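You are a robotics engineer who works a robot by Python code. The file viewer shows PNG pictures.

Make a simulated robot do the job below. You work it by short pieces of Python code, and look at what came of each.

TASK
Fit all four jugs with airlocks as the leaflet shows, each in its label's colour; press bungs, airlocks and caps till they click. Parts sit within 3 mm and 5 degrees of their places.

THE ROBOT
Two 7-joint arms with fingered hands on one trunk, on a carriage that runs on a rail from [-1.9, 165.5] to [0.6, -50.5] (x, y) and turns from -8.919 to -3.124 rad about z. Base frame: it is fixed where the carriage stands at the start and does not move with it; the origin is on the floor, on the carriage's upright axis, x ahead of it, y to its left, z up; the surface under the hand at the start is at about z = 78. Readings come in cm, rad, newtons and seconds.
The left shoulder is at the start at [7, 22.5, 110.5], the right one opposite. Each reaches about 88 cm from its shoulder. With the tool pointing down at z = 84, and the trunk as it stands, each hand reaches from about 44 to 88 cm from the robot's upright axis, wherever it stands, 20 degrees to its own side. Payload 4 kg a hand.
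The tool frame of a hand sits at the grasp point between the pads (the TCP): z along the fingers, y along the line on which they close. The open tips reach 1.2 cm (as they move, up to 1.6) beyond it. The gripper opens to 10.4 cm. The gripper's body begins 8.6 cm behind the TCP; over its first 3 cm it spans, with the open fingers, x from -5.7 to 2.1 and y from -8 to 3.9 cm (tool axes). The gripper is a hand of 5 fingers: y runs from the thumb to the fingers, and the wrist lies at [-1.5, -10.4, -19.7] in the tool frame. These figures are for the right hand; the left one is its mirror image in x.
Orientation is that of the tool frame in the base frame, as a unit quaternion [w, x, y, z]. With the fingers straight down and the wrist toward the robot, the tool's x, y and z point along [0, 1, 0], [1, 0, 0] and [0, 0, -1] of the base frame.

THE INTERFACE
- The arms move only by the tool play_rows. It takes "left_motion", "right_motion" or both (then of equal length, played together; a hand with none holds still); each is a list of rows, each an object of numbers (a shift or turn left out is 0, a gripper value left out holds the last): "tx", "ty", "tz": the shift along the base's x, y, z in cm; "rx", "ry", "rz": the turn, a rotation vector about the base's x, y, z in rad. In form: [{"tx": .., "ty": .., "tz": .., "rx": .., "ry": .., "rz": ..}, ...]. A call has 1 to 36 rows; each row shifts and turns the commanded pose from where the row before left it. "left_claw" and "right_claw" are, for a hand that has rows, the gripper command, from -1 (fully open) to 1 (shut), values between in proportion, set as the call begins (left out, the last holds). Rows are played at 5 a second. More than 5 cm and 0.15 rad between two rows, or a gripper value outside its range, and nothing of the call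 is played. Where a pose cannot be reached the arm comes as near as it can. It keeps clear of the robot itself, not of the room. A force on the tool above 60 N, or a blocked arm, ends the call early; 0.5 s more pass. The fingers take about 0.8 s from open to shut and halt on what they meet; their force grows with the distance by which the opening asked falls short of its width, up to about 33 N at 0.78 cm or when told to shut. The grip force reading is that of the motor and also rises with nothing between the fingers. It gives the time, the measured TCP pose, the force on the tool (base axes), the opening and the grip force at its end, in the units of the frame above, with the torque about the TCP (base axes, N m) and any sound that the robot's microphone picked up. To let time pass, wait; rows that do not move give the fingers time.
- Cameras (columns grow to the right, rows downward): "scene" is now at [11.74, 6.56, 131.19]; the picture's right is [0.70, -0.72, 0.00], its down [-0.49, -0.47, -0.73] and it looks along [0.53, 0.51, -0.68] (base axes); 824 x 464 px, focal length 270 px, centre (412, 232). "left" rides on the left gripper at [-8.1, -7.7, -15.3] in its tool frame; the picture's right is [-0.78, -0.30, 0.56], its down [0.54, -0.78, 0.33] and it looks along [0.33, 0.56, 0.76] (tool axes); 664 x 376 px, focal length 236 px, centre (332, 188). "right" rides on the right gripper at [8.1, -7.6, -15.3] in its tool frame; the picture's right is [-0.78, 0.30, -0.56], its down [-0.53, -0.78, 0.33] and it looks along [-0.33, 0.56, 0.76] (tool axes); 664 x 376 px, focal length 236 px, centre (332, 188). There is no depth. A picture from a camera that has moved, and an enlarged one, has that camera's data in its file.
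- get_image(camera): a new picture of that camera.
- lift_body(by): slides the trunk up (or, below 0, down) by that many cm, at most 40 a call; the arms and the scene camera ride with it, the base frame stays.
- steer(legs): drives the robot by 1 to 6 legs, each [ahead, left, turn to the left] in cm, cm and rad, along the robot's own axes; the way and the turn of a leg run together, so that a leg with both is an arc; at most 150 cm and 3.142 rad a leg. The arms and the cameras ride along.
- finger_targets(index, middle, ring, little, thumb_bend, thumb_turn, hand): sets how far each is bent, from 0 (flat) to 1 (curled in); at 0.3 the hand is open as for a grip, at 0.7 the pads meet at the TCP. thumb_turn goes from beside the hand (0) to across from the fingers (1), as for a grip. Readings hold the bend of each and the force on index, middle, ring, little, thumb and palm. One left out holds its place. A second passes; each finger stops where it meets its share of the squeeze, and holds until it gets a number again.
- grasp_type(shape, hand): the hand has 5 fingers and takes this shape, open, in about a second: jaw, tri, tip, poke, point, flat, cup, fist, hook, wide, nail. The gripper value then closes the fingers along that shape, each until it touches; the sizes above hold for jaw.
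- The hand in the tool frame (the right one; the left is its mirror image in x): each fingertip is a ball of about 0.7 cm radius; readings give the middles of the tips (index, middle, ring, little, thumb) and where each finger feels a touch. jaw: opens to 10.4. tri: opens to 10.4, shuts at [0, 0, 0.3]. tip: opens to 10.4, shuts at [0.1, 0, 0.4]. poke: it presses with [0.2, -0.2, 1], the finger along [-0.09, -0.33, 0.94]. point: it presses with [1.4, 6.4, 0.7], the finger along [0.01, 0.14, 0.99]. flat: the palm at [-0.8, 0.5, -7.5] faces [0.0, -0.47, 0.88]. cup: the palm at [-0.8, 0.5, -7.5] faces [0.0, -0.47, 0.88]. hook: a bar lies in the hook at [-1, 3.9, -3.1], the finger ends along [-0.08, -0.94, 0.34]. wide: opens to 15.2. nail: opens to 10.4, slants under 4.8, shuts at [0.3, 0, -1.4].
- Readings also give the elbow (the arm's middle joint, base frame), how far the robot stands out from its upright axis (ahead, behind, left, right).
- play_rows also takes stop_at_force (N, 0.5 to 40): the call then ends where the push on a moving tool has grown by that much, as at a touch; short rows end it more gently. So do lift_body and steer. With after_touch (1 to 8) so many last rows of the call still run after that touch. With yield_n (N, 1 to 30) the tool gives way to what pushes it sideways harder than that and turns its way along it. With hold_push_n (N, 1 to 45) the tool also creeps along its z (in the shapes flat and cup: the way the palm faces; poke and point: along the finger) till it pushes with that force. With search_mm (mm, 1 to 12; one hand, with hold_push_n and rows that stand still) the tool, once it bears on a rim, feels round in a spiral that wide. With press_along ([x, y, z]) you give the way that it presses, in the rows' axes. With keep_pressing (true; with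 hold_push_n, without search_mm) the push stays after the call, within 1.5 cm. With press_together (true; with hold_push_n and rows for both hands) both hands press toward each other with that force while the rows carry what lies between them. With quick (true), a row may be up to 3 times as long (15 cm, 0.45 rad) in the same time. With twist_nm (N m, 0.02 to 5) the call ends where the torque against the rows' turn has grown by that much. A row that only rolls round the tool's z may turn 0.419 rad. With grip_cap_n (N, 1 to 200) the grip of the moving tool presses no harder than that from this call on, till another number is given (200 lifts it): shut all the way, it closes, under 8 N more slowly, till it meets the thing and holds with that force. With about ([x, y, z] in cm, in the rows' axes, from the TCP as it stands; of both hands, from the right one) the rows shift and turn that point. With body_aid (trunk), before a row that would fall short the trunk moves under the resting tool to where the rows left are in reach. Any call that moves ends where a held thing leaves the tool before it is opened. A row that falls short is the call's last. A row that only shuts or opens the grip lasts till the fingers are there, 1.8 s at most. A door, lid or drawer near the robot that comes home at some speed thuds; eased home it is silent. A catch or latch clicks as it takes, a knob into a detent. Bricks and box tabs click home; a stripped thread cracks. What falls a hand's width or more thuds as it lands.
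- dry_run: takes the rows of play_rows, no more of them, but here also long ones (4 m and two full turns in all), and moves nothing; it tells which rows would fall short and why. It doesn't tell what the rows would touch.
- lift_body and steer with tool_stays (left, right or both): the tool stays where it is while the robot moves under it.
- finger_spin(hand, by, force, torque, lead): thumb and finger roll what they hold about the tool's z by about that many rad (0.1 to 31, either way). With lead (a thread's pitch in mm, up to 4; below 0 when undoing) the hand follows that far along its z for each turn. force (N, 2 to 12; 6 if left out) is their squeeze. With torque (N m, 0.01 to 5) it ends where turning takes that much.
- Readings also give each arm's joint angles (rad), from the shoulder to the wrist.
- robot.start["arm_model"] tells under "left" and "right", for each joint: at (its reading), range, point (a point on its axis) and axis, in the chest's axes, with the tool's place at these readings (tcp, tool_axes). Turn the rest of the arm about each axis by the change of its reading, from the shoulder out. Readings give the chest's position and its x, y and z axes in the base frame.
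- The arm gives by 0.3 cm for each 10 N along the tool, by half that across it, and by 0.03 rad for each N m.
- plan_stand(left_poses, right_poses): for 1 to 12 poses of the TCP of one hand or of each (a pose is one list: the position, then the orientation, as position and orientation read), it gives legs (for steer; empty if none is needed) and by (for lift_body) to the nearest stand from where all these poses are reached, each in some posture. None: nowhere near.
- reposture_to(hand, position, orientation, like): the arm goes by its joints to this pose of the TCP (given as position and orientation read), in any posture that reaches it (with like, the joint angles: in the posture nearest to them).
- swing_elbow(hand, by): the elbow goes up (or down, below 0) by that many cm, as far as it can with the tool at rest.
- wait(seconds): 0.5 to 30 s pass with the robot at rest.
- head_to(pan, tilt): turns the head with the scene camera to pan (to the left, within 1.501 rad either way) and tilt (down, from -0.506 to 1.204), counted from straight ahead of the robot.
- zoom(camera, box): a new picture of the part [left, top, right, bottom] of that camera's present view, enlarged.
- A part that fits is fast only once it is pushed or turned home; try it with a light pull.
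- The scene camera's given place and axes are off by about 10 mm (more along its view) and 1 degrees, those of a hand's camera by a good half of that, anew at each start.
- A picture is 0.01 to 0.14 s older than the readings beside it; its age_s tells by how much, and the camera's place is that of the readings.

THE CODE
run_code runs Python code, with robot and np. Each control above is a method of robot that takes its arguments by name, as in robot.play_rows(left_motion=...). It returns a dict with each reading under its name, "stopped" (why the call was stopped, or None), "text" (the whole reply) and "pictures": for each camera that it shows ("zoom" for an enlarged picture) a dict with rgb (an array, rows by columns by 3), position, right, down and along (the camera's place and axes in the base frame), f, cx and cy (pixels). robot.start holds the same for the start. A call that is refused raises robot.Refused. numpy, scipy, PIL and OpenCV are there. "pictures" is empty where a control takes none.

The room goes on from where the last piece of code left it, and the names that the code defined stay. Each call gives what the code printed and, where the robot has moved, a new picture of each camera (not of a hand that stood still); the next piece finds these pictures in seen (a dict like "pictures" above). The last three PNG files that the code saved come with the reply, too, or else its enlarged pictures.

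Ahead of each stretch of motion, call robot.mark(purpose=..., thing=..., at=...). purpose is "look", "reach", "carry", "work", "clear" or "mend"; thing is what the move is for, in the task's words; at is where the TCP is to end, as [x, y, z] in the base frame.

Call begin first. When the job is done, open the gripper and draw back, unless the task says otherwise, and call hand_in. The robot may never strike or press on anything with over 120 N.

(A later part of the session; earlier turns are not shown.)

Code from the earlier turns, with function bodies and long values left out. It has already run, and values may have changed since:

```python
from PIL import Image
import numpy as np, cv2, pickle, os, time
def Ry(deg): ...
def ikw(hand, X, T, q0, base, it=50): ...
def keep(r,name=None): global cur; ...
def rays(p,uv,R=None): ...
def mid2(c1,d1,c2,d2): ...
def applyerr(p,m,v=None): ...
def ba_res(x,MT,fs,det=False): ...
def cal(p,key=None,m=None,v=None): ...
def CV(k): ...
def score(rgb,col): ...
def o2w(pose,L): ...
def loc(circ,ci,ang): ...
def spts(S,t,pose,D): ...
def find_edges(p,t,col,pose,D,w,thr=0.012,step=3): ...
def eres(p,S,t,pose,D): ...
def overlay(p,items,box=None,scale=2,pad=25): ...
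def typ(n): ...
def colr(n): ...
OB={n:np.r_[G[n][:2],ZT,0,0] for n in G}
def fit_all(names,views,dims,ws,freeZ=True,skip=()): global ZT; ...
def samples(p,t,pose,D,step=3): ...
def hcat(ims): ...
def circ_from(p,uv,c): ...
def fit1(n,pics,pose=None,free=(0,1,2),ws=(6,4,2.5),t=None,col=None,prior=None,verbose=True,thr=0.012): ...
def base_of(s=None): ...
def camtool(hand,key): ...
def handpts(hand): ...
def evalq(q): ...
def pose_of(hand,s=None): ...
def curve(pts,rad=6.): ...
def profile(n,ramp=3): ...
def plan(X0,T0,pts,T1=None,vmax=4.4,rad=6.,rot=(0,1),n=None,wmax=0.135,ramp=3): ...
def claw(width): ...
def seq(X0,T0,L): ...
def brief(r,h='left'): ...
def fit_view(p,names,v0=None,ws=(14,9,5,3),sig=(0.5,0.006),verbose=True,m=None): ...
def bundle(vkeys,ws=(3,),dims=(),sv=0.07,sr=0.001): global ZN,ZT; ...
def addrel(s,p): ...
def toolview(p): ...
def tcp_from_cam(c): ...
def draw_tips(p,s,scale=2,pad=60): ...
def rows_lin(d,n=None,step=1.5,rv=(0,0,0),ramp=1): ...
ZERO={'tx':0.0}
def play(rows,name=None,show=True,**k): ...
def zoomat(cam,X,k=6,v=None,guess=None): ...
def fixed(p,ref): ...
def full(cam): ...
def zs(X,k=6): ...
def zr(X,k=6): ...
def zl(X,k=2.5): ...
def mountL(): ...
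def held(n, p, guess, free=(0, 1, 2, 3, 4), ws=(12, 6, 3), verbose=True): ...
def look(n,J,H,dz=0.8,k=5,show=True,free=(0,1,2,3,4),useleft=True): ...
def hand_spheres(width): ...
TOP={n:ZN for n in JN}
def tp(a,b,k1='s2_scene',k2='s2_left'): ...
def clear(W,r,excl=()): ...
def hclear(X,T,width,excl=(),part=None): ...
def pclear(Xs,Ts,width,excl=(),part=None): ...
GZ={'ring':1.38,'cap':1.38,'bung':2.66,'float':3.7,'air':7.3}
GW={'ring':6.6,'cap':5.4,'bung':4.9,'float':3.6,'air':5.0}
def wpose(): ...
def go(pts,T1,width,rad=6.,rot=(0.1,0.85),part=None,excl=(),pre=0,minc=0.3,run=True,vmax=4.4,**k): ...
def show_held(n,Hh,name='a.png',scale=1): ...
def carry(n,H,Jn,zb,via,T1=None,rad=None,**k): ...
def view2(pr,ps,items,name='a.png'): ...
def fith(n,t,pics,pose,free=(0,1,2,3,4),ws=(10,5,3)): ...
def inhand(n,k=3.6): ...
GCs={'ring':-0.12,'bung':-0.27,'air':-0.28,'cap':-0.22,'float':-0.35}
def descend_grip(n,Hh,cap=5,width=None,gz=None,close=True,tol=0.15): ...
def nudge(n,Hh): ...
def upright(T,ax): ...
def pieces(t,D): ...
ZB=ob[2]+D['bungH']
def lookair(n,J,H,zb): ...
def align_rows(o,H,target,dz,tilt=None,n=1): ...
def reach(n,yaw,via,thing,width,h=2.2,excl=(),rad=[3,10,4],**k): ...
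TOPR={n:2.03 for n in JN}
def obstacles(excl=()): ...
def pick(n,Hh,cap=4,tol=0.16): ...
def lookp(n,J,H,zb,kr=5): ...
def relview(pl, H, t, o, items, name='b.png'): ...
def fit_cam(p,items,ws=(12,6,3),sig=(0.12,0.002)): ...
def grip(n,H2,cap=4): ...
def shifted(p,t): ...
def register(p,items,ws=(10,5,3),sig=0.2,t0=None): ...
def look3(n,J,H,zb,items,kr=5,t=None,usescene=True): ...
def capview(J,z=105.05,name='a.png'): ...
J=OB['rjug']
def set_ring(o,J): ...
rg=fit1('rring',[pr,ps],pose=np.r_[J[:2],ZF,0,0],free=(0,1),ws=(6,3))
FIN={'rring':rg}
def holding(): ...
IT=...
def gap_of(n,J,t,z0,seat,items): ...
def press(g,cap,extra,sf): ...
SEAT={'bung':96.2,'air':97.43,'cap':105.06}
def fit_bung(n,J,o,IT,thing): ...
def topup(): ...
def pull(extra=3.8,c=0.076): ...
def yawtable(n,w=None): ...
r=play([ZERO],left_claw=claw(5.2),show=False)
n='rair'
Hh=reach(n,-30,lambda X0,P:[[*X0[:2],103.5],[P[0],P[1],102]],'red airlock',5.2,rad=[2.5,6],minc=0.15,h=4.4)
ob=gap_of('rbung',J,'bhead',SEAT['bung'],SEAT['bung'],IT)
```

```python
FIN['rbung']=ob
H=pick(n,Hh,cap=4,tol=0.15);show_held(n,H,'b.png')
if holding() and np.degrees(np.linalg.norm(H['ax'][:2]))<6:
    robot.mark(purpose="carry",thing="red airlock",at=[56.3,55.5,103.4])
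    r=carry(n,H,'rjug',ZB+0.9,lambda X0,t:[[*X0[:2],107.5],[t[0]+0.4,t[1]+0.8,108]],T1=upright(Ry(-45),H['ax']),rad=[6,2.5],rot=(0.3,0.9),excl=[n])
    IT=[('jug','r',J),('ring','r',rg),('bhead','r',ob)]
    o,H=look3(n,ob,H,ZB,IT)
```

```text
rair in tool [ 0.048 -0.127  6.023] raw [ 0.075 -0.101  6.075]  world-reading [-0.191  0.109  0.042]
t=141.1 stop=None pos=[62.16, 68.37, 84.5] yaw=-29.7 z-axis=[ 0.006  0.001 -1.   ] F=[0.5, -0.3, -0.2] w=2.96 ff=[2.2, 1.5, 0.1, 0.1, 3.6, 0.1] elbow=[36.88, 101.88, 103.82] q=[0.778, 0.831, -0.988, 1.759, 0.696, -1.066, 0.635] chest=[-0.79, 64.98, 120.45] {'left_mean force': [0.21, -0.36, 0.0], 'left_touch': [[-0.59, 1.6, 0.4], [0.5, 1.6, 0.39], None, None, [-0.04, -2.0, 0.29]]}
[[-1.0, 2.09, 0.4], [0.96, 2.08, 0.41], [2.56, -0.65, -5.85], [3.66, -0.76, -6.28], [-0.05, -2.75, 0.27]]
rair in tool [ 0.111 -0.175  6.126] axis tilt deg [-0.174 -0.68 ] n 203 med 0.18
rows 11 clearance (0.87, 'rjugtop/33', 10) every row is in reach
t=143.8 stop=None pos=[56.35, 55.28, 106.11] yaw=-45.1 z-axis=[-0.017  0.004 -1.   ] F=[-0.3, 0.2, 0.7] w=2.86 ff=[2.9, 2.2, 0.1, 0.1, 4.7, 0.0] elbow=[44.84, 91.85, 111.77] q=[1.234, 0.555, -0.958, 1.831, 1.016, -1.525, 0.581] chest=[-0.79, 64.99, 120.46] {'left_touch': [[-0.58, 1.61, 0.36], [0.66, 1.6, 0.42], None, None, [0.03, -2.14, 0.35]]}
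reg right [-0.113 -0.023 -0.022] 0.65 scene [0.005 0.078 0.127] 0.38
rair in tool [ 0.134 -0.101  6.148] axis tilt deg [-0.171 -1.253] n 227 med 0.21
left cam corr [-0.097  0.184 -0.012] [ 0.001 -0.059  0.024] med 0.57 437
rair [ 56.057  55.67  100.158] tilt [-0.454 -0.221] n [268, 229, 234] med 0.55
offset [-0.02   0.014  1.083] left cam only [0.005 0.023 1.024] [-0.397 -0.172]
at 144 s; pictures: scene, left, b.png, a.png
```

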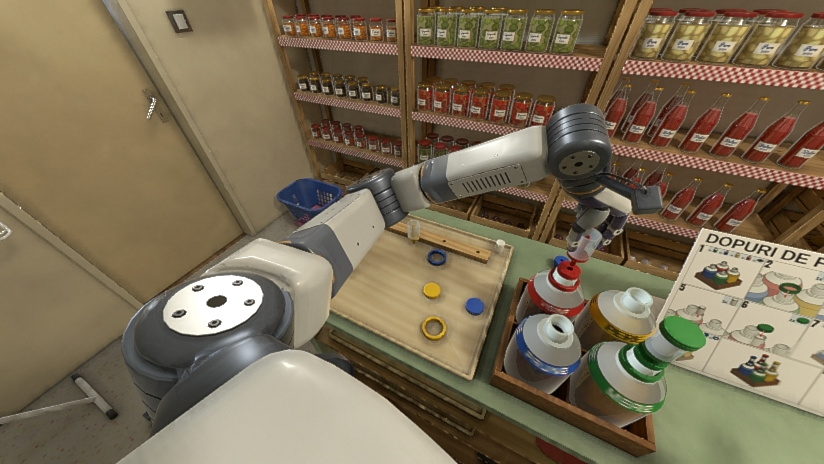

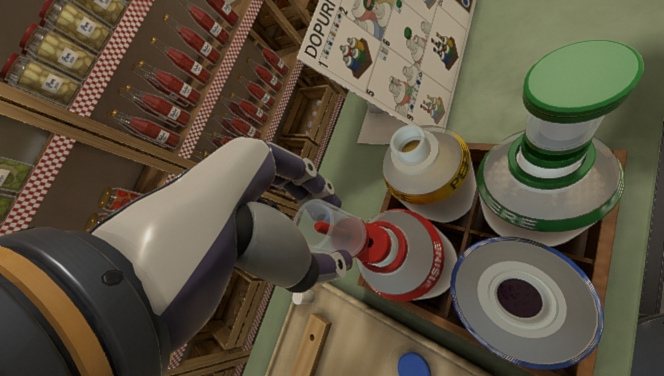

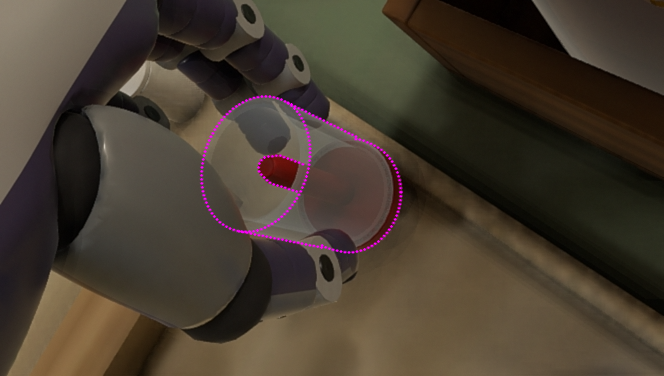

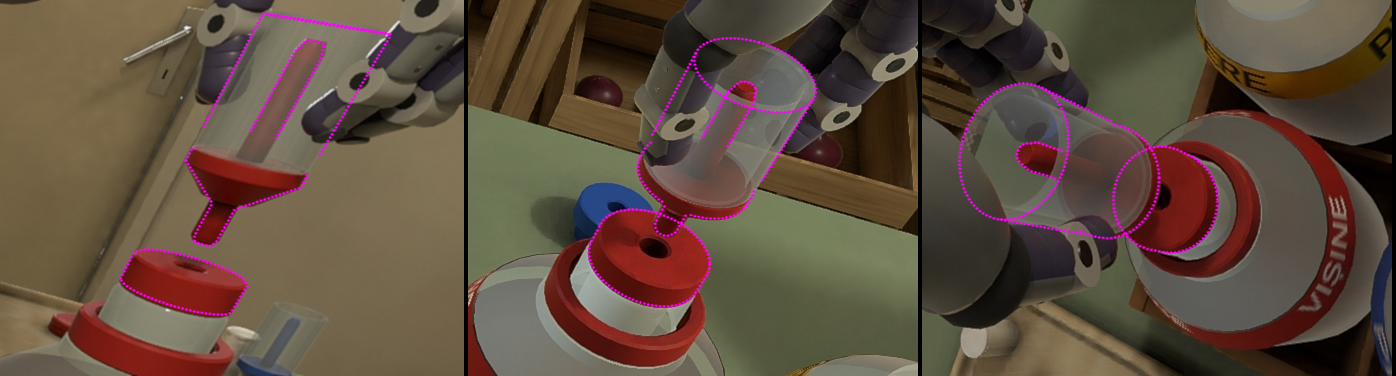

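```python
def airpose(n,J,z0,items,free=(0,1,2,3,4)):
    tr,_=register(zr([*J[:2],97],3),items);ts,_=register(zs([*J[:2],97],3.5),items)
    pr=shifted(zr([*J[:2],z0+4],4),tr);ps=shifted(zs([*J[:2],z0+4],5),ts)
    o=fit1(n,[pr,ps],pose=np.r_[J[:2],z0,0,0],free=free,ws=(10,5,3),verbose=False,prior=[1,1,1,20,20])
    print(n,'left to go',round(o[2]-SEAT['air'],2),'xy',o[:2]-J[:2],'tilt',np.degrees(o[3:]));view2(pr,ps,[('air',o)]);return o
def fit_air(n,J,o,H,IT,thing):
    robot.mark(purpose="work",thing=thing,at=[float(J[0]),float(J[1]),103.4])
    z0=cur['left_position'][2];h=o[2]-ZB;tl=o[3:5] if np.degrees(np.linalg.norm(o[3:5]))>0.8 else np.zeros(2)
    r=play(align_rows(o,H,J,-(h-0.4),tilt=tl)+rows_lin([0,0,-1.4],4,ramp=0),stop_at_force=3)
    o2=airpose(n,J,o[2]-(z0-r['left_position'][2]),IT)
    if o2[2]>ZB-0.45 or np.degrees(np.linalg.norm(o2[3:]))>4: print('NOT IN');return o2,False
    r=press(o2[2]-SEAT['air'],16,0.95,18)
    o2=airpose(n,J,SEAT['air'],IT)
    if r.get('heard')!='snap': print('NO SNAP');return o2,False
    r=pull();ok=topup();o2=airpose(n,J,SEAT['air'],IT)
    return o2,ok
oa,ok=fit_air(n,ob,o,H,IT,'red airlock');print(ok)
```

```text
t=145.4 stop=None pos=[56.35, 55.21, 104.05] yaw=-45.1 z-axis=[-0.017  0.004 -1.   ] F=[-0.9, -0.3, -0.4] w=2.86 ff=[2.9, 2.4, 0.1, 0.0, 4.8, 0.1] elbow=[44.14, 92.26, 110.64] q=[1.196, 0.564, -0.972, 1.838, 0.986, -1.491, 0.578] chest=[-0.8, 64.98, 120.46] {'left_touch': [[-0.63, 1.65, 0.41], [0.63, 1.51, 0.38], None, None, [0.04, -2.07, 0.33]]}
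rair left to go 0.68 xy [-0.005  0.048] tilt [-0.321  0.48 ]
t=147.5 stop=None pos=[56.35, 55.23, 103.24] yaw=-45.0 z-axis=[-0.009  0.001 -1.   ] F=[-0.3, 0.0, 10.6] w=2.76 ff=[9.1, 8.5, 0.0, 0.1, 17.5, 0.0] elbow=[44.23, 92.04, 109.93] q=[1.173, 0.569, -0.977, 1.841, 0.965, -1.466, 0.578] chest=[-0.78, 65.08, 120.47] {'left_mean force': [-0.93, -0.32, 11.24], 'left_touch': [[-0.74, 1.48, 0.42], [0.74, 1.53, 0.37], None, None, [0.05, -2.0, 0.26]], 'heard': 'snap'}
rair left to go -0.09 xy [0.035 0.014] tilt [ 0.11  -0.127]
t=148.7 stop=None pos=[56.41, 55.26, 103.51] yaw=-45.1 z-axis=[-0.018  0.008 -1.   ] F=[-0.9, 0.2, -7.5] w=2.69 ff=[8.2, 7.0, 0.0, 0.0, 15.2, 0.0] elbow=[44.11, 92.12, 109.92] q=[1.18, 0.564, -0.976, 1.841, 0.974, -1.482, 0.579] chest=[-0.63, 65.06, 120.49] {'left_mean force': [-1.14, -0.48, -6.53], 'left_touch': [[-0.77, 1.51, 0.43], [0.59, 1.51, 0.43], None, None, [-0.05, -2.0, 0.29]]}
rair left to go -0.07 xy [0.039 0.018] tilt [ 0.08  -0.304]
True
at 149 s; pictures: scene, left, a.png
```

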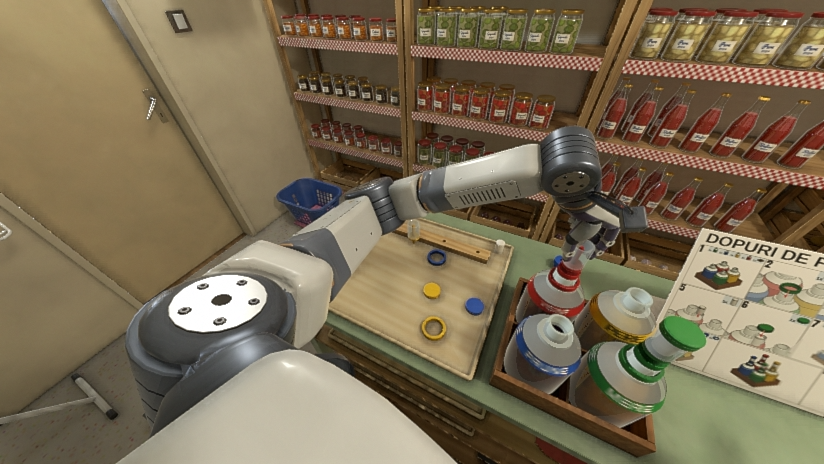

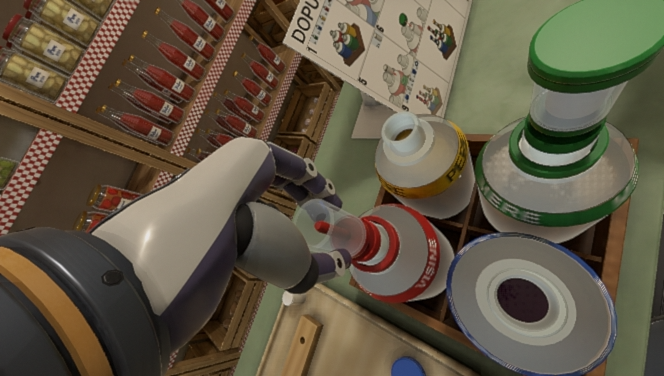

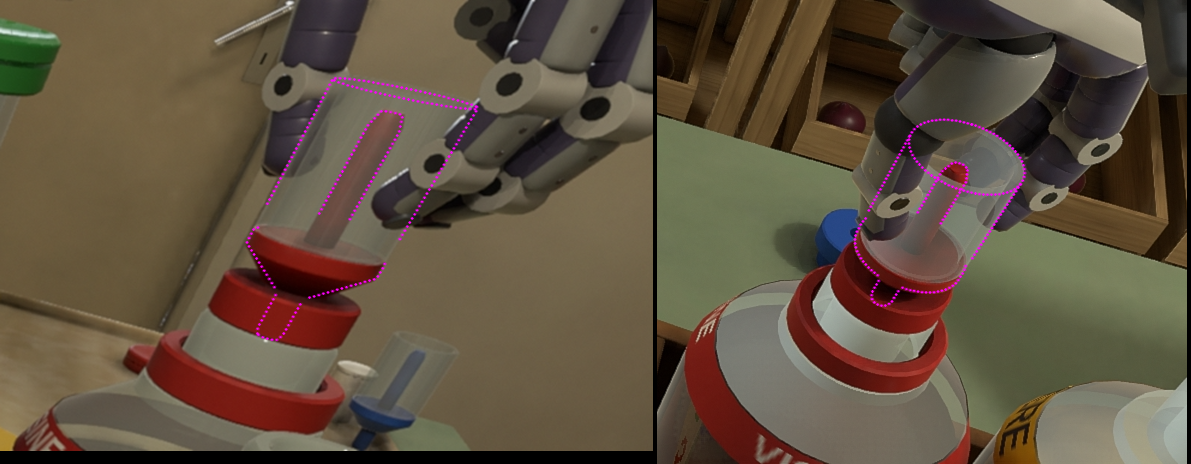

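```python
TOP['rjug']=105.9;TOPR['rjug']=1.9;PC={'bung':0.076,'air':0.063,'cap':0.068}
def pull(extra=3.5):
    f=cur.get('left_mean force',cur['left_wrist_force'])[2]
    return play(rows_lin([0,0,(f+extra)*PC[typ(n)]],3,ramp=0)+[ZERO,ZERO],stop_at_force=min(40,f+extra+5))
robot.mark(purpose="clear",thing="red airlock",at=[56.3,55.5,110])
r=play([ZERO],left_claw=claw(5.3),show=False)
n='f4'
Hh=reach(n,0,lambda X0,P:[[*X0[:2],110.5],[70,69,107],[P[0],P[1],94]],'float for the red jug',5.3,rad=[2.5,6,5],rot=(0.12,0.8),minc=0.15)
oa=airpose('rair',J,SEAT['air'],IT);FIN['rair']=oa
H=pick(n,Hh,tol=0.2);show_held(n,H,'b.png')
```

```text
rows 14 clearance (0.3, 'rjugtop/12', 0) every row is in reach
t=154.3 stop=None pos=[75.32, 70.59, 84.89] yaw=0.0 z-axis=[ 0.     0.003 -1.   ] F=[-0.5, -0.8, -0.6] w=5.34 ff=[0.1, 0.0, 0.0, 0.0, 0.1, 0.0] elbow=[41.34, 94.02, 104.73] q=[0.972, 0.593, -1.002, 1.244, 0.553, -1.159, 0.904] chest=[-0.76, 65.04, 120.52] 
f4 in tool [-0.027 -0.259  6.402] raw [ 0.009 -0.223  6.488]  world-reading [-0.016  0.052  0.071]
rair left to go -0.08 xy [0.006 0.01 ] tilt [-0.067 -0.322]
f4 in tool [-0.008 -0.244  4.047] raw [ 0.066 -0.172  4.202]  world-reading [-0.13  -0.     0.126]
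t=157.1 stop=None pos=[75.41, 70.64, 82.51] yaw=-0.0 z-axis=[ 0.003  0.003 -1.   ] F=[-0.1, 0.1, 0.0] w=1.92 ff=[1.8, 1.9, 0.0, 0.0, 3.3, 0.0] elbow=[41.37, 93.41, 103.85] q=[0.946, 0.574, -1.007, 1.201, 0.529, -1.11, 0.909] chest=[-0.77, 65.04, 120.51] {'left_mean force': [-0.12, -0.21, 0.09], 'left_touch': [[-0.61, 1.24, 0.4], [0.47, 1.2, 0.28], None, None, [-0.01, -1.29, 0.26]]}
[[-0.85, 1.74, 0.43], [0.92, 1.65, 0.41], [2.49, -0.73, -5.91], [3.58, -0.81, -6.56], [0.0, -1.68, 0.29]]
f4 in tool [ 0.039 -0.123  4.019] axis tilt deg [-1.339  2.445] n 125 med 0.14
at 157 s; pictures: scene, left, a.png, b.png
```

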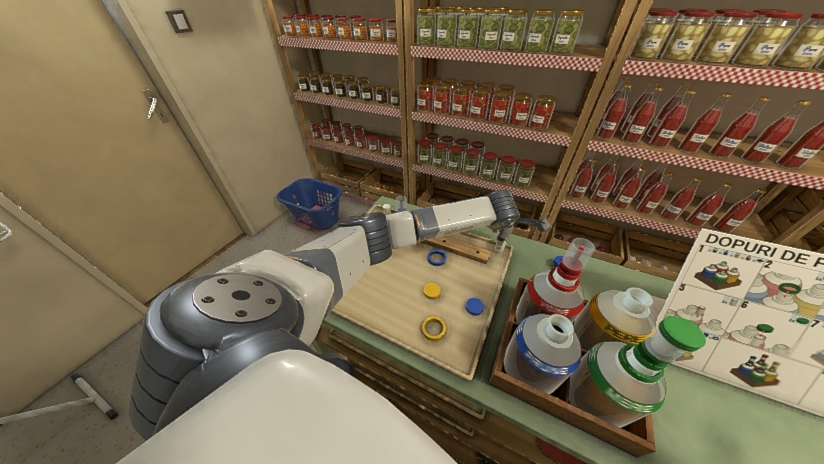

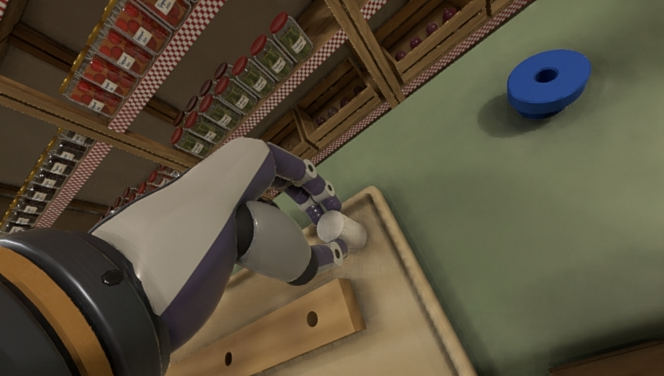

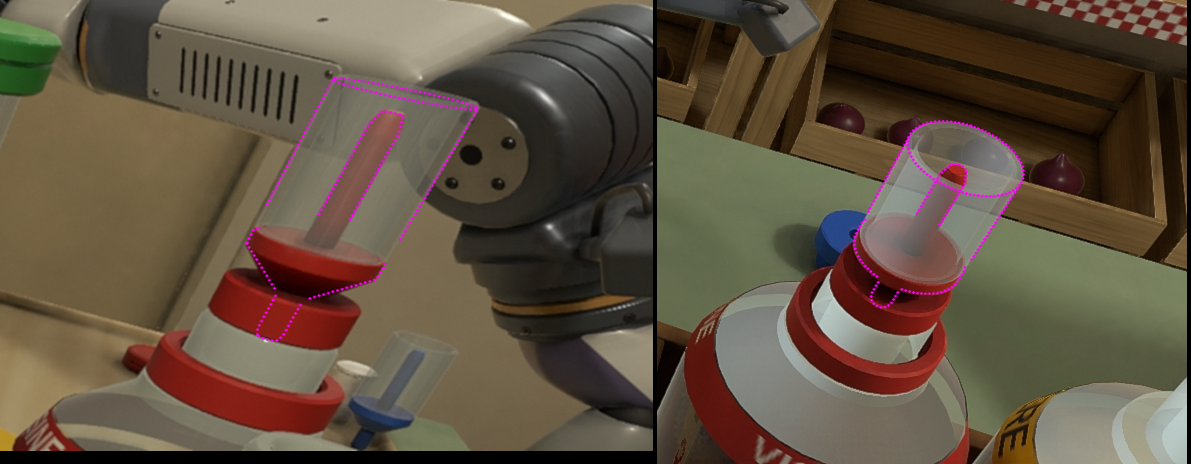

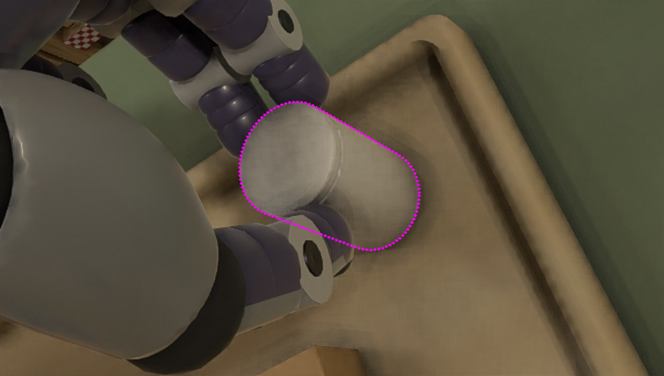

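```python
GCs['float']=-0.08;ZR=oa[2]+8.4
robot.mark(purpose="carry",thing="float for the red jug",at=[56.3,55.5,107.2])
r=carry(n,H,'rjug',ZR+0.8,lambda X0,t:[[*X0[:2],104],[64,63,112.5],[t[0]+0.6,t[1]+0.6,112.5]],T1=upright(Ry(-45),H['ax']),rad=[8,6,2.5],rot=(0.2,0.85),excl=[n])
IT=[('jug','r',J),('ring','r',rg),('air','r',oa)]
o,H=look3(n,oa,H,ZR,IT)
```

```text
rows 14 clearance (0.6, 'rjugtop/38', 13) every row is in reach
t=160.4 stop=None pos=[56.16, 55.52, 110.63] yaw=-44.8 z-axis=[ 0.01  -0.046 -0.999] F=[0.3, 0.1, 0.3] w=1.93 ff=[1.9, 1.7, 0.0, 0.0, 3.5, 0.0] elbow=[45.2, 91.73, 113.24] q=[1.295, 0.56, -0.906, 1.847, 1.061, -1.553, 0.593] chest=[-0.75, 65.08, 120.25] {'left_touch': [[-0.57, 1.31, 0.33], [0.5, 1.06, 0.29], None, None, [-0.09, -1.2, 0.16]]}
reg right [-0.08   0.162 -0.102] 0.62 scene [ 0.004  0.087 -0.136] 0.35
f4 in tool [-0.011 -0.106  3.995] axis tilt deg [-1.375  1.362] n 73 med 0.15
left cam corr [-0.158  0.096 -0.106] [ 0.048 -0.022  0.008] med 0.57 480
f4 [ 55.976  55.551 106.779] tilt [-0.56   0.227] n [129, 75, 103] med 0.37
offset [-0.147 -0.096  1.032] left cam only [-0.086 -0.095  0.874] [-0.714 -0.629]
at 160 s; pictures: scene, left, a.png
```

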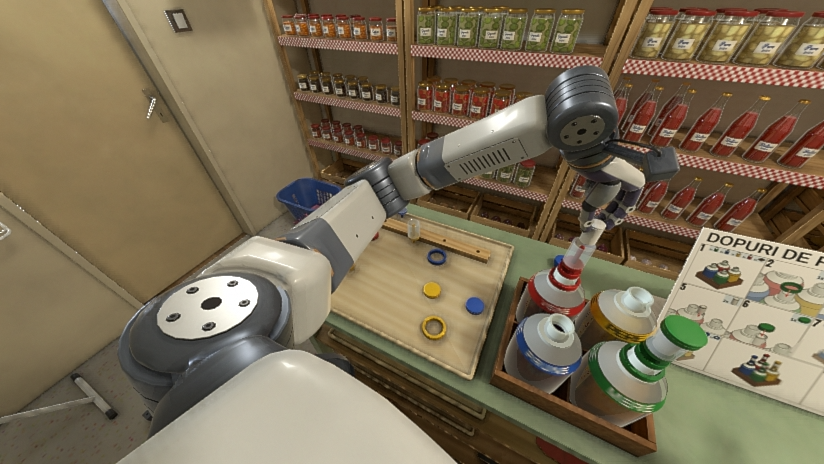

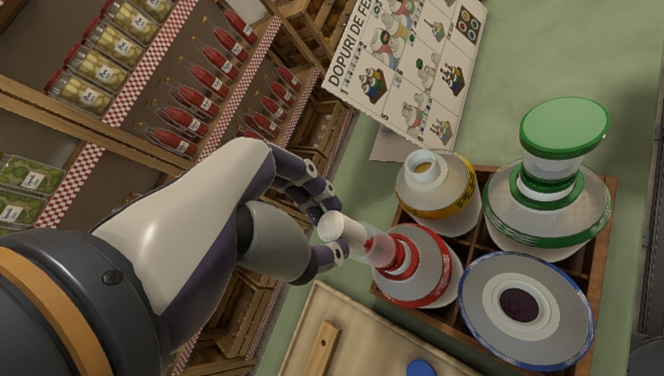

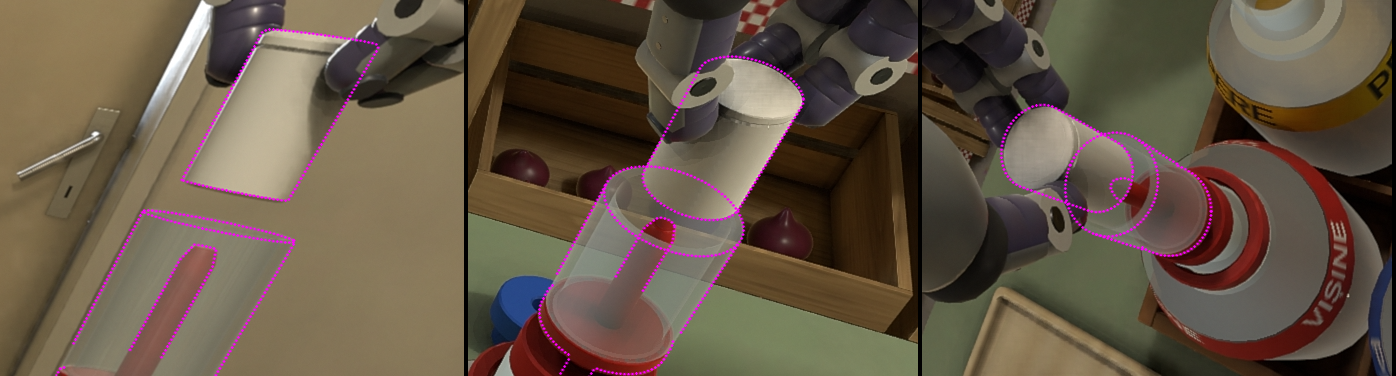

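```python
def topxy(oa,h=8.0): return oa[:2]+h*np.array([oa[4],-oa[3]])
def floatview(oa,z,items):
    tr,_=register(zr([*oa[:2],98],3),items);ts,_=register(zs([*oa[:2],98],3.5),items)
    pr=shifted(zr([*oa[:2],104],6),tr);ps=shifted(zs([*oa[:2],104],6),ts);o0=np.r_[topxy(oa),z,0,0]
    Image.fromarray(hcat([overlay(pr,[('float',o0)],box=[170,20,500,356],scale=2)[::-1,::-1],overlay(ps,[('float',o0)],box=[250,64,580,400],scale=2)])).save('a.png')
def lower_float(o,oa,items):
    c=topxy(oa);z0=cur['left_position'][2];dz=z0-107.25
    r=play(rows_lin([c[0]-o[0],c[1]-o[1],-0.6],1)+rows_lin([0,0,-(dz-0.6)],3),stop_at_force=3)
    floatview(oa,o[2]-(z0-r['left_position'][2]),items)
lower_float(o,oa,IT)
```

```text
t=162.1 stop=None pos=[56.43, 55.69, 107.31] yaw=-44.7 z-axis=[ 0.01  -0.046 -0.999] F=[0.0, 0.0, -0.1] w=1.93 ff=[1.7, 1.8, 0.0, 0.1, 3.4, 0.0] elbow=[44.38, 92.74, 111.72] q=[1.234, 0.588, -0.941, 1.868, 1.021, -1.487, 0.595] chest=[-0.62, 65.09, 120.31] {'left_touch': [[-0.57, 1.34, 0.27], [0.52, 1.09, 0.28], None, None, [-0.13, -1.16, 0.21]]}
at 162 s; pictures: scene, left, a.png
```

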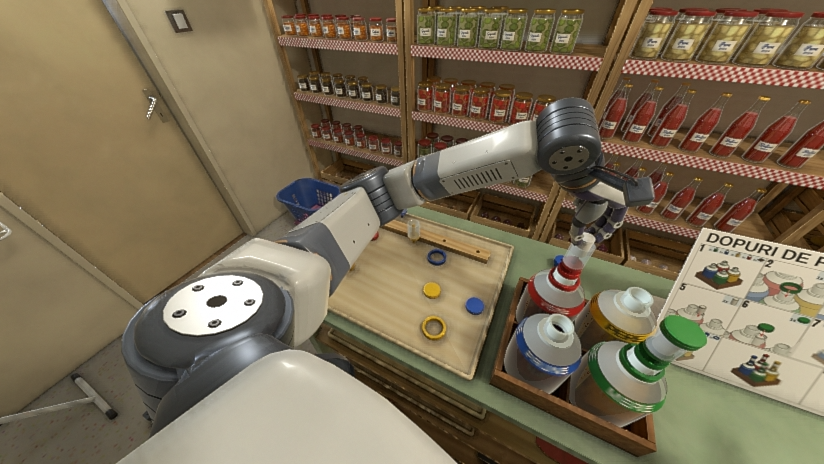

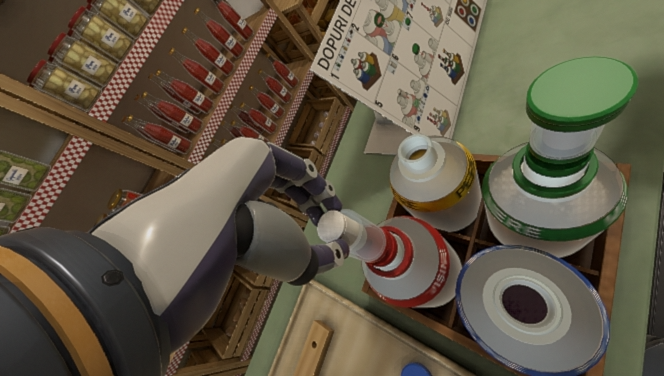

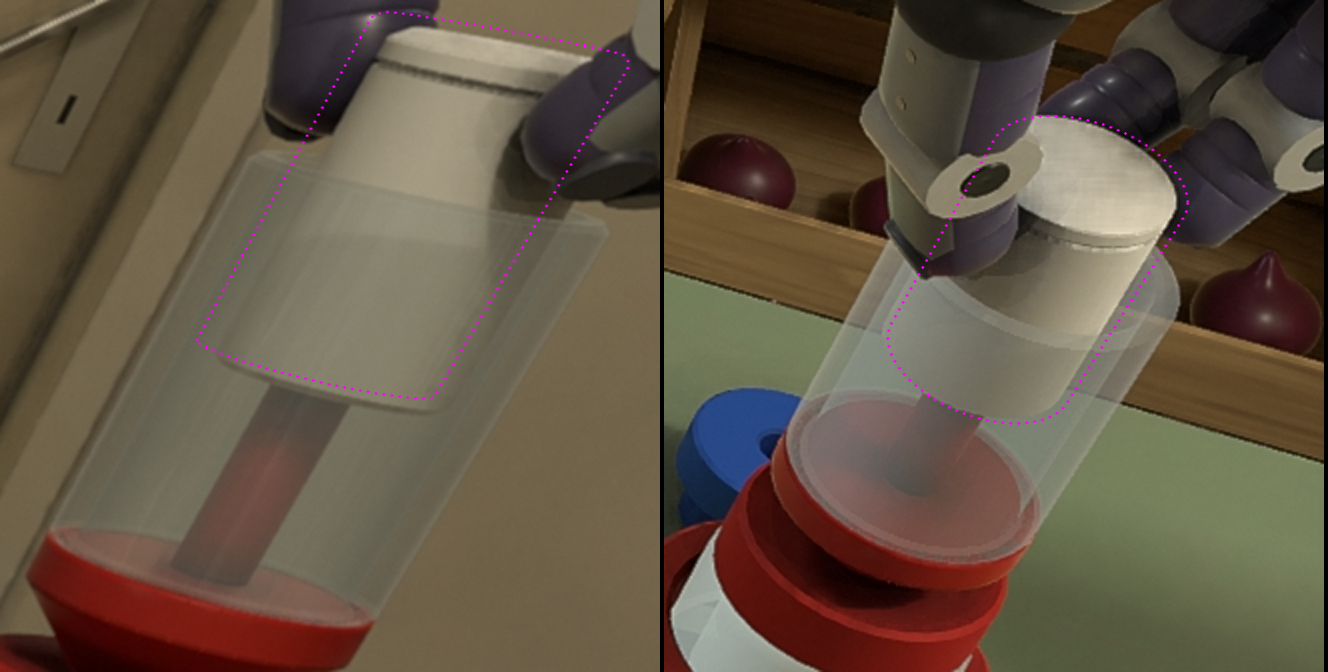

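```python
r=play(rows_lin([-0.17,-0.08,0],1))
floatview(oa,103.35,IT)
```

```text
t=162.6 stop=None pos=[56.18, 55.62, 107.29] yaw=-44.7 z-axis=[ 0.013 -0.047 -0.999] F=[-0.3, -0.7, 0.5] w=1.93 ff=[1.8, 1.7, 0.1, 0.0, 3.4, 0.0] elbow=[44.7, 93.35, 112.04] q=[1.234, 0.586, -0.941, 1.873, 1.018, -1.489, 0.6] chest=[-0.63, 65.09, 120.31] {'left_touch': [[-0.61, 1.26, 0.34], [0.51, 1.16, 0.26], None, None, [-0.12, -1.17, 0.17]]}
at 163 s; pictures: scene, a.png
```

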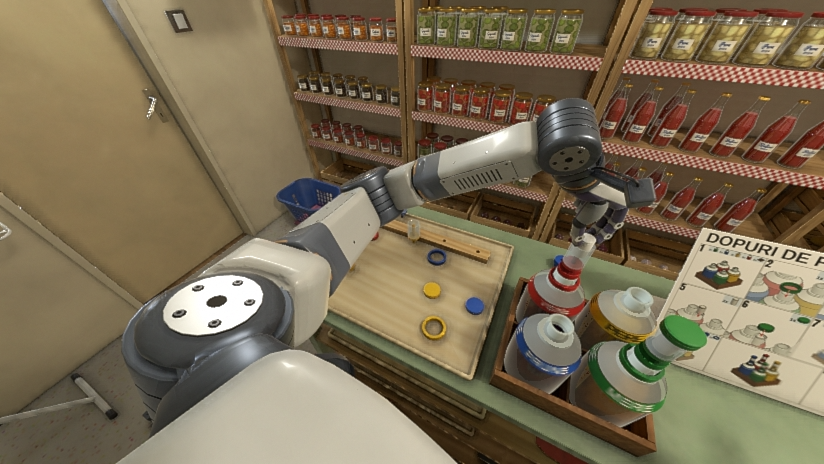

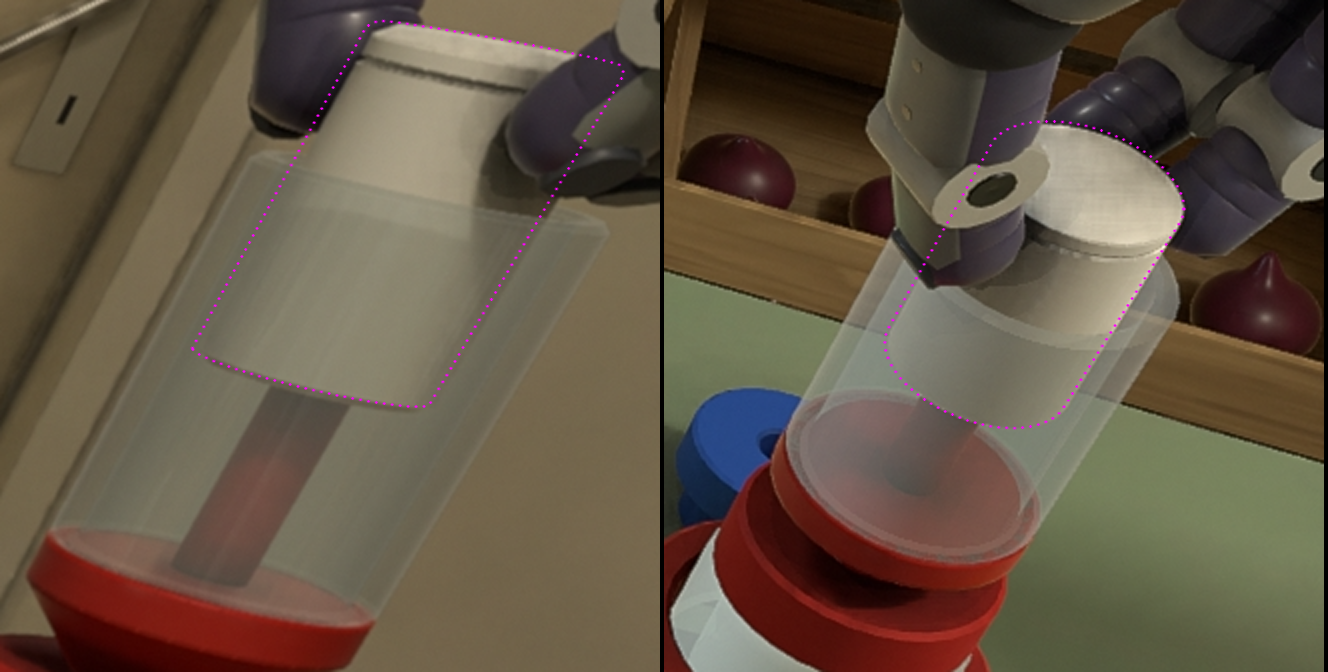

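```python
robot.mark(purpose="clear",thing="float for the red jug",at=[56.2,55.6,110])
r=play([ZERO],left_claw=claw(5.4),show=False)
floatview(oa,101.45,IT)
n='rcap';X0,_=wpose()
for yaw in(-80,-70,70,80):
    T1=Ry(yaw);P=OB[n][:3]+[0,0,1.39];print(yaw,hclear(P,T1,5.4,[n]),ikw('left',P,T1,np.array(cur['left_joint angles']),base_of())[:4])
    go([[*X0[:2],110.5],[57,75,106],[P[0],P[1],92],P],T1,5.4,rad=[2.5,10,4],run=False,excl=[n])
```

```text
-80 (1.9399658045514077, 'rimL/13') (array([ 0.773,  1.035, -0.673,  0.487,  1.873, -1.492, -1.883]), np.float64(2.2469334198890888e-14), np.float64(2.9731630843345013e-16), np.float64(0.4522014955561394))
rows 19 clearance (0.97, 'rjugtop/12', 0) every row is in reach
-70 (1.3122908853122113, 'rack/7') (array([ 0.61 ,  1.118, -0.614,  0.686,  1.965, -1.331, -1.675]), np.float64(2.3566036520288945e-14), np.float64(4.326225791294534e-16), np.float64(0.6509143304354688))
rows 19 clearance (0.97, 'rjugtop/12', 0) every row is in reach
70 (1.8085216763632106, 'rack/0') (array([ 0.579,  1.231, -0.904,  1.437,  0.658, -1.371,  1.841]), np.float64(4.263256414560601e-14), np.float64(5.00312437330713e-16), np.float64(0.6359846703437535))
rows 23 clearance (0.97, 'rjugtop/12', 0) every row is in reach
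80 (1.9306894232907037, 'rimL/7') (array([ 0.626,  1.176, -0.906,  1.374,  0.67 , -1.486,  1.94 ]), np.float64(2.1316282072803006e-14), np.float64(6.723261686914518e-16), np.float64(0.5207117327838662))
rows 25 clearance (0.97, 'rjugtop/12', 0) every row is in reach
at 164 s; pictures: scene, left, a.png
```

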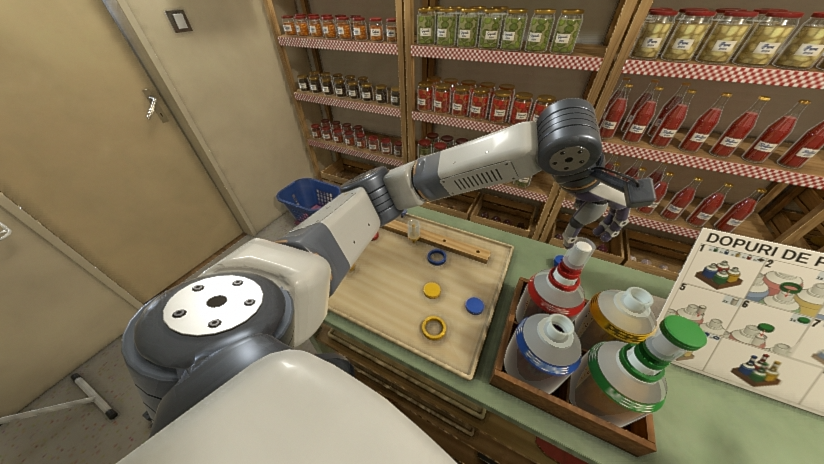

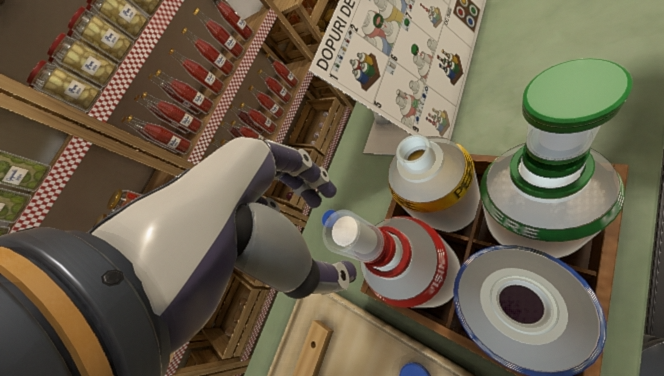

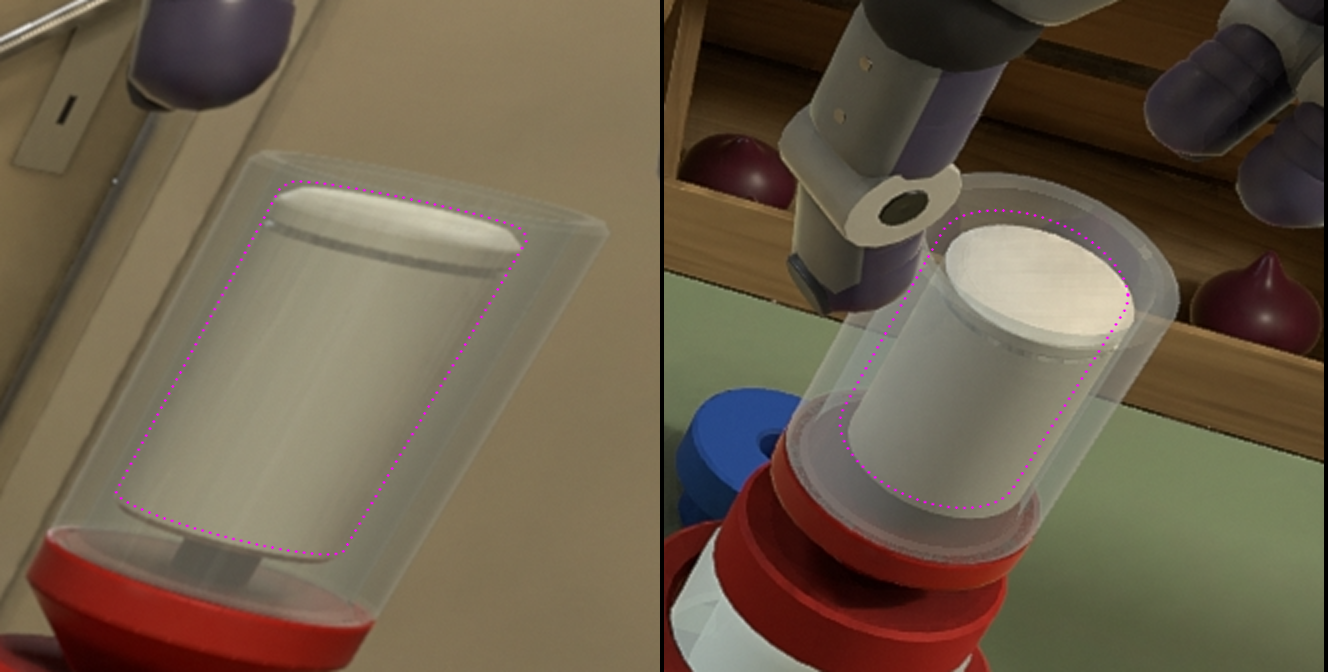

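```python
GCs['cap']=-0.1
Hh=reach(n,-72,lambda X0,P:[[*X0[:2],110.5],[57,75,106],[P[0],P[1],91]],'red cap',5.4,rad=[2.5,10,4],minc=0.15,h=1.9)
show_held(n,Hh,'a.png')
H=pick(n,Hh,tol=0.22);show_held(n,H,'b.png')
```

```text
rows 19 clearance (0.97, 'rcap/12', 18) every row is in reach
t=168.5 stop=None pos=[62.81, 110.23, 81.69] yaw=-72.2 z-axis=[-0.006 -0.001 -1.   ] F=[0.7, -0.5, -0.2] w=5.42 ff=[0.0, 0.1, 0.0, 0.1, 0.0, 0.0] elbow=[31.63, 110.32, 109.35] q=[0.653, 1.131, -0.646, 0.688, 1.967, -1.372, -1.686] chest=[-0.81, 65.27, 120.51] 
rcap in tool [ 0.067 -0.028  3.088] raw [ 0.044 -0.051  3.038]  world-reading [ 0.067 -0.009 -0.042]
rcap in tool [-0.109 -0.187  1.641] raw [-0.146 -0.223  1.567]  world-reading [-0.199  0.075 -0.06 ]
nudge
rcap in tool [-0.07  -0.088  1.281] raw [-0.058 -0.075  1.305]  world-reading [-0.048  0.087  0.019]
t=170.0 stop=None pos=[63.06, 110.12, 79.82] yaw=-72.2 z-axis=[-0.004 -0.003 -1.   ] F=[-0.3, 0.1, -0.1] w=5.42 ff=[0.0, 0.0, 0.0, 0.0, 0.0, 0.0] elbow=[32.89, 109.52, 108.32] q=[0.668, 1.086, -0.648, 0.613, 1.948, -1.37, -1.731] chest=[-0.82, 65.28, 120.51] 
NOT CLOSED
at 170 s; pictures: scene, left, a.png, b.png
```

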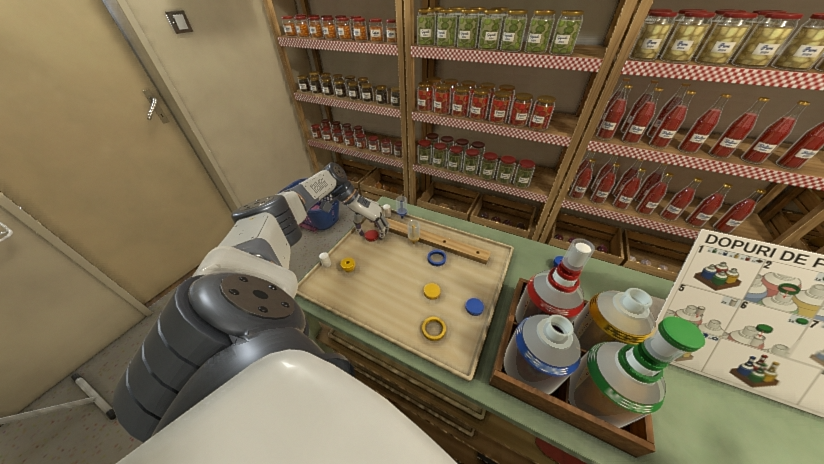

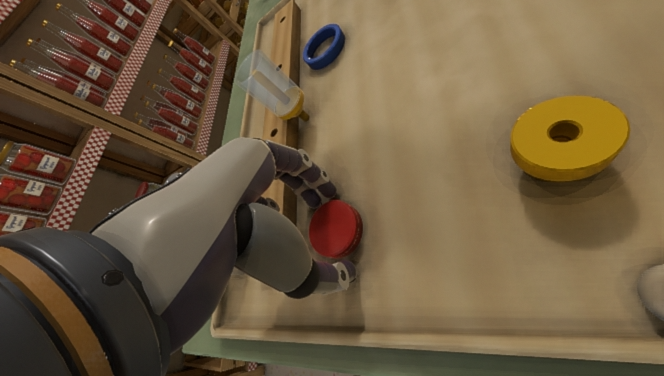

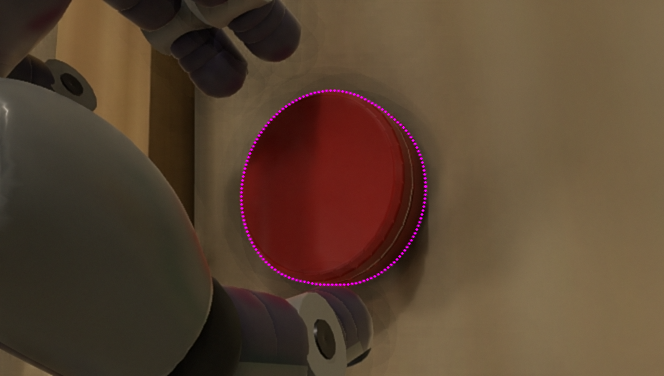

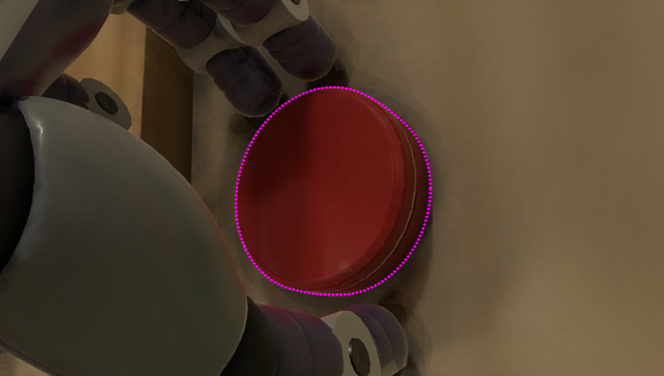

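```python
r=play([{'tz':0.08},ZERO],left_claw=1,grip_cap_n=4,show=False)
if r['left_finger forces'][4]<2: r=keep(robot.wait(seconds=0.5))
brief(r)
pl=zl(OB[n][:3]+[0,0,0.7],3.6);H=held(n,pl,(H['pos'],[0,0]));show_held(n,H,'b.png')
if holding() and abs(H['pos'][2]-1.4)<0.25:
    robot.mark(purpose="carry",thing="red cap",at=[56.3,55.5,106.4])
    r=carry(n,H,'rjug',ZR+0.8,lambda X0,t:[[*X0[:2],91],[57,76,107],[t[0],t[1]+1,110]],rad=[4,10,2.5],rot=(0.15,0.85),excl=[n])
    ot=np.r_[topxy(oa),oa[2:]]
    o,H=look3(n,ot,H,ZR,IT)
```

```text
t=171.3 stop=None pos=[62.95, 110.14, 80.01] yaw=-72.2 z-axis=[-0.004 -0.001 -1.   ] F=[0.3, 0.2, 0.3] w=4.04 ff=[2.3, 2.1, 0.0, 0.1, 4.4, 0.1] elbow=[32.61, 109.19, 108.38] q=[0.667, 1.089, -0.648, 0.618, 1.948, -1.37, -1.728] chest=[-0.83, 65.27, 120.51] {'left_touch': [[-0.77, 2.1, 0.34], [0.61, 2.04, 0.36], None, None, [0.0, -2.28, 0.32]]}
rcap in tool [-0.012 -0.14   1.438] axis tilt deg [-1.734 -0.307] n 190 med 0.36
rows 19 clearance (0.65, 'rjugtop/33', 18) every row is in reach
t=175.6 stop=None pos=[56.6, 55.52, 107.86] yaw=-45.0 z-axis=[ 0.     0.004 -1.   ] F=[0.4, -0.6, 0.0] w=4.06 ff=[2.1, 2.3, 0.0, 0.0, 4.4, 0.0] elbow=[44.85, 91.59, 112.2] q=[1.262, 0.55, -0.937, 1.833, 1.028, -1.553, 0.576] chest=[-0.77, 65.06, 120.27] {'left_touch': [[-0.72, 2.11, 0.39], [0.67, 2.14, 0.39], None, None, [0.07, -2.43, 0.29]]}
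reg right [-0.033 -0.038 -0.044] 1.03 scene [ 0.051  0.065 -0.157] 0.44
rcap in tool [-0.023 -0.159  1.384] axis tilt deg [0.322 0.61 ] n 139 med 0.19
left cam corr [-0.144  0.13  -0.062] [ 0.009 -0.071  0.015] med 0.64 452
rcap [ 56.148  55.741 106.483] tilt [0.254 0.865] n [100, 140, 116] med 0.4
offset [0.07  0.085 0.735] left cam only [0.119 0.104 0.649] [0.395 0.655]
at 176 s; pictures: scene, left, b.png, a.png
```

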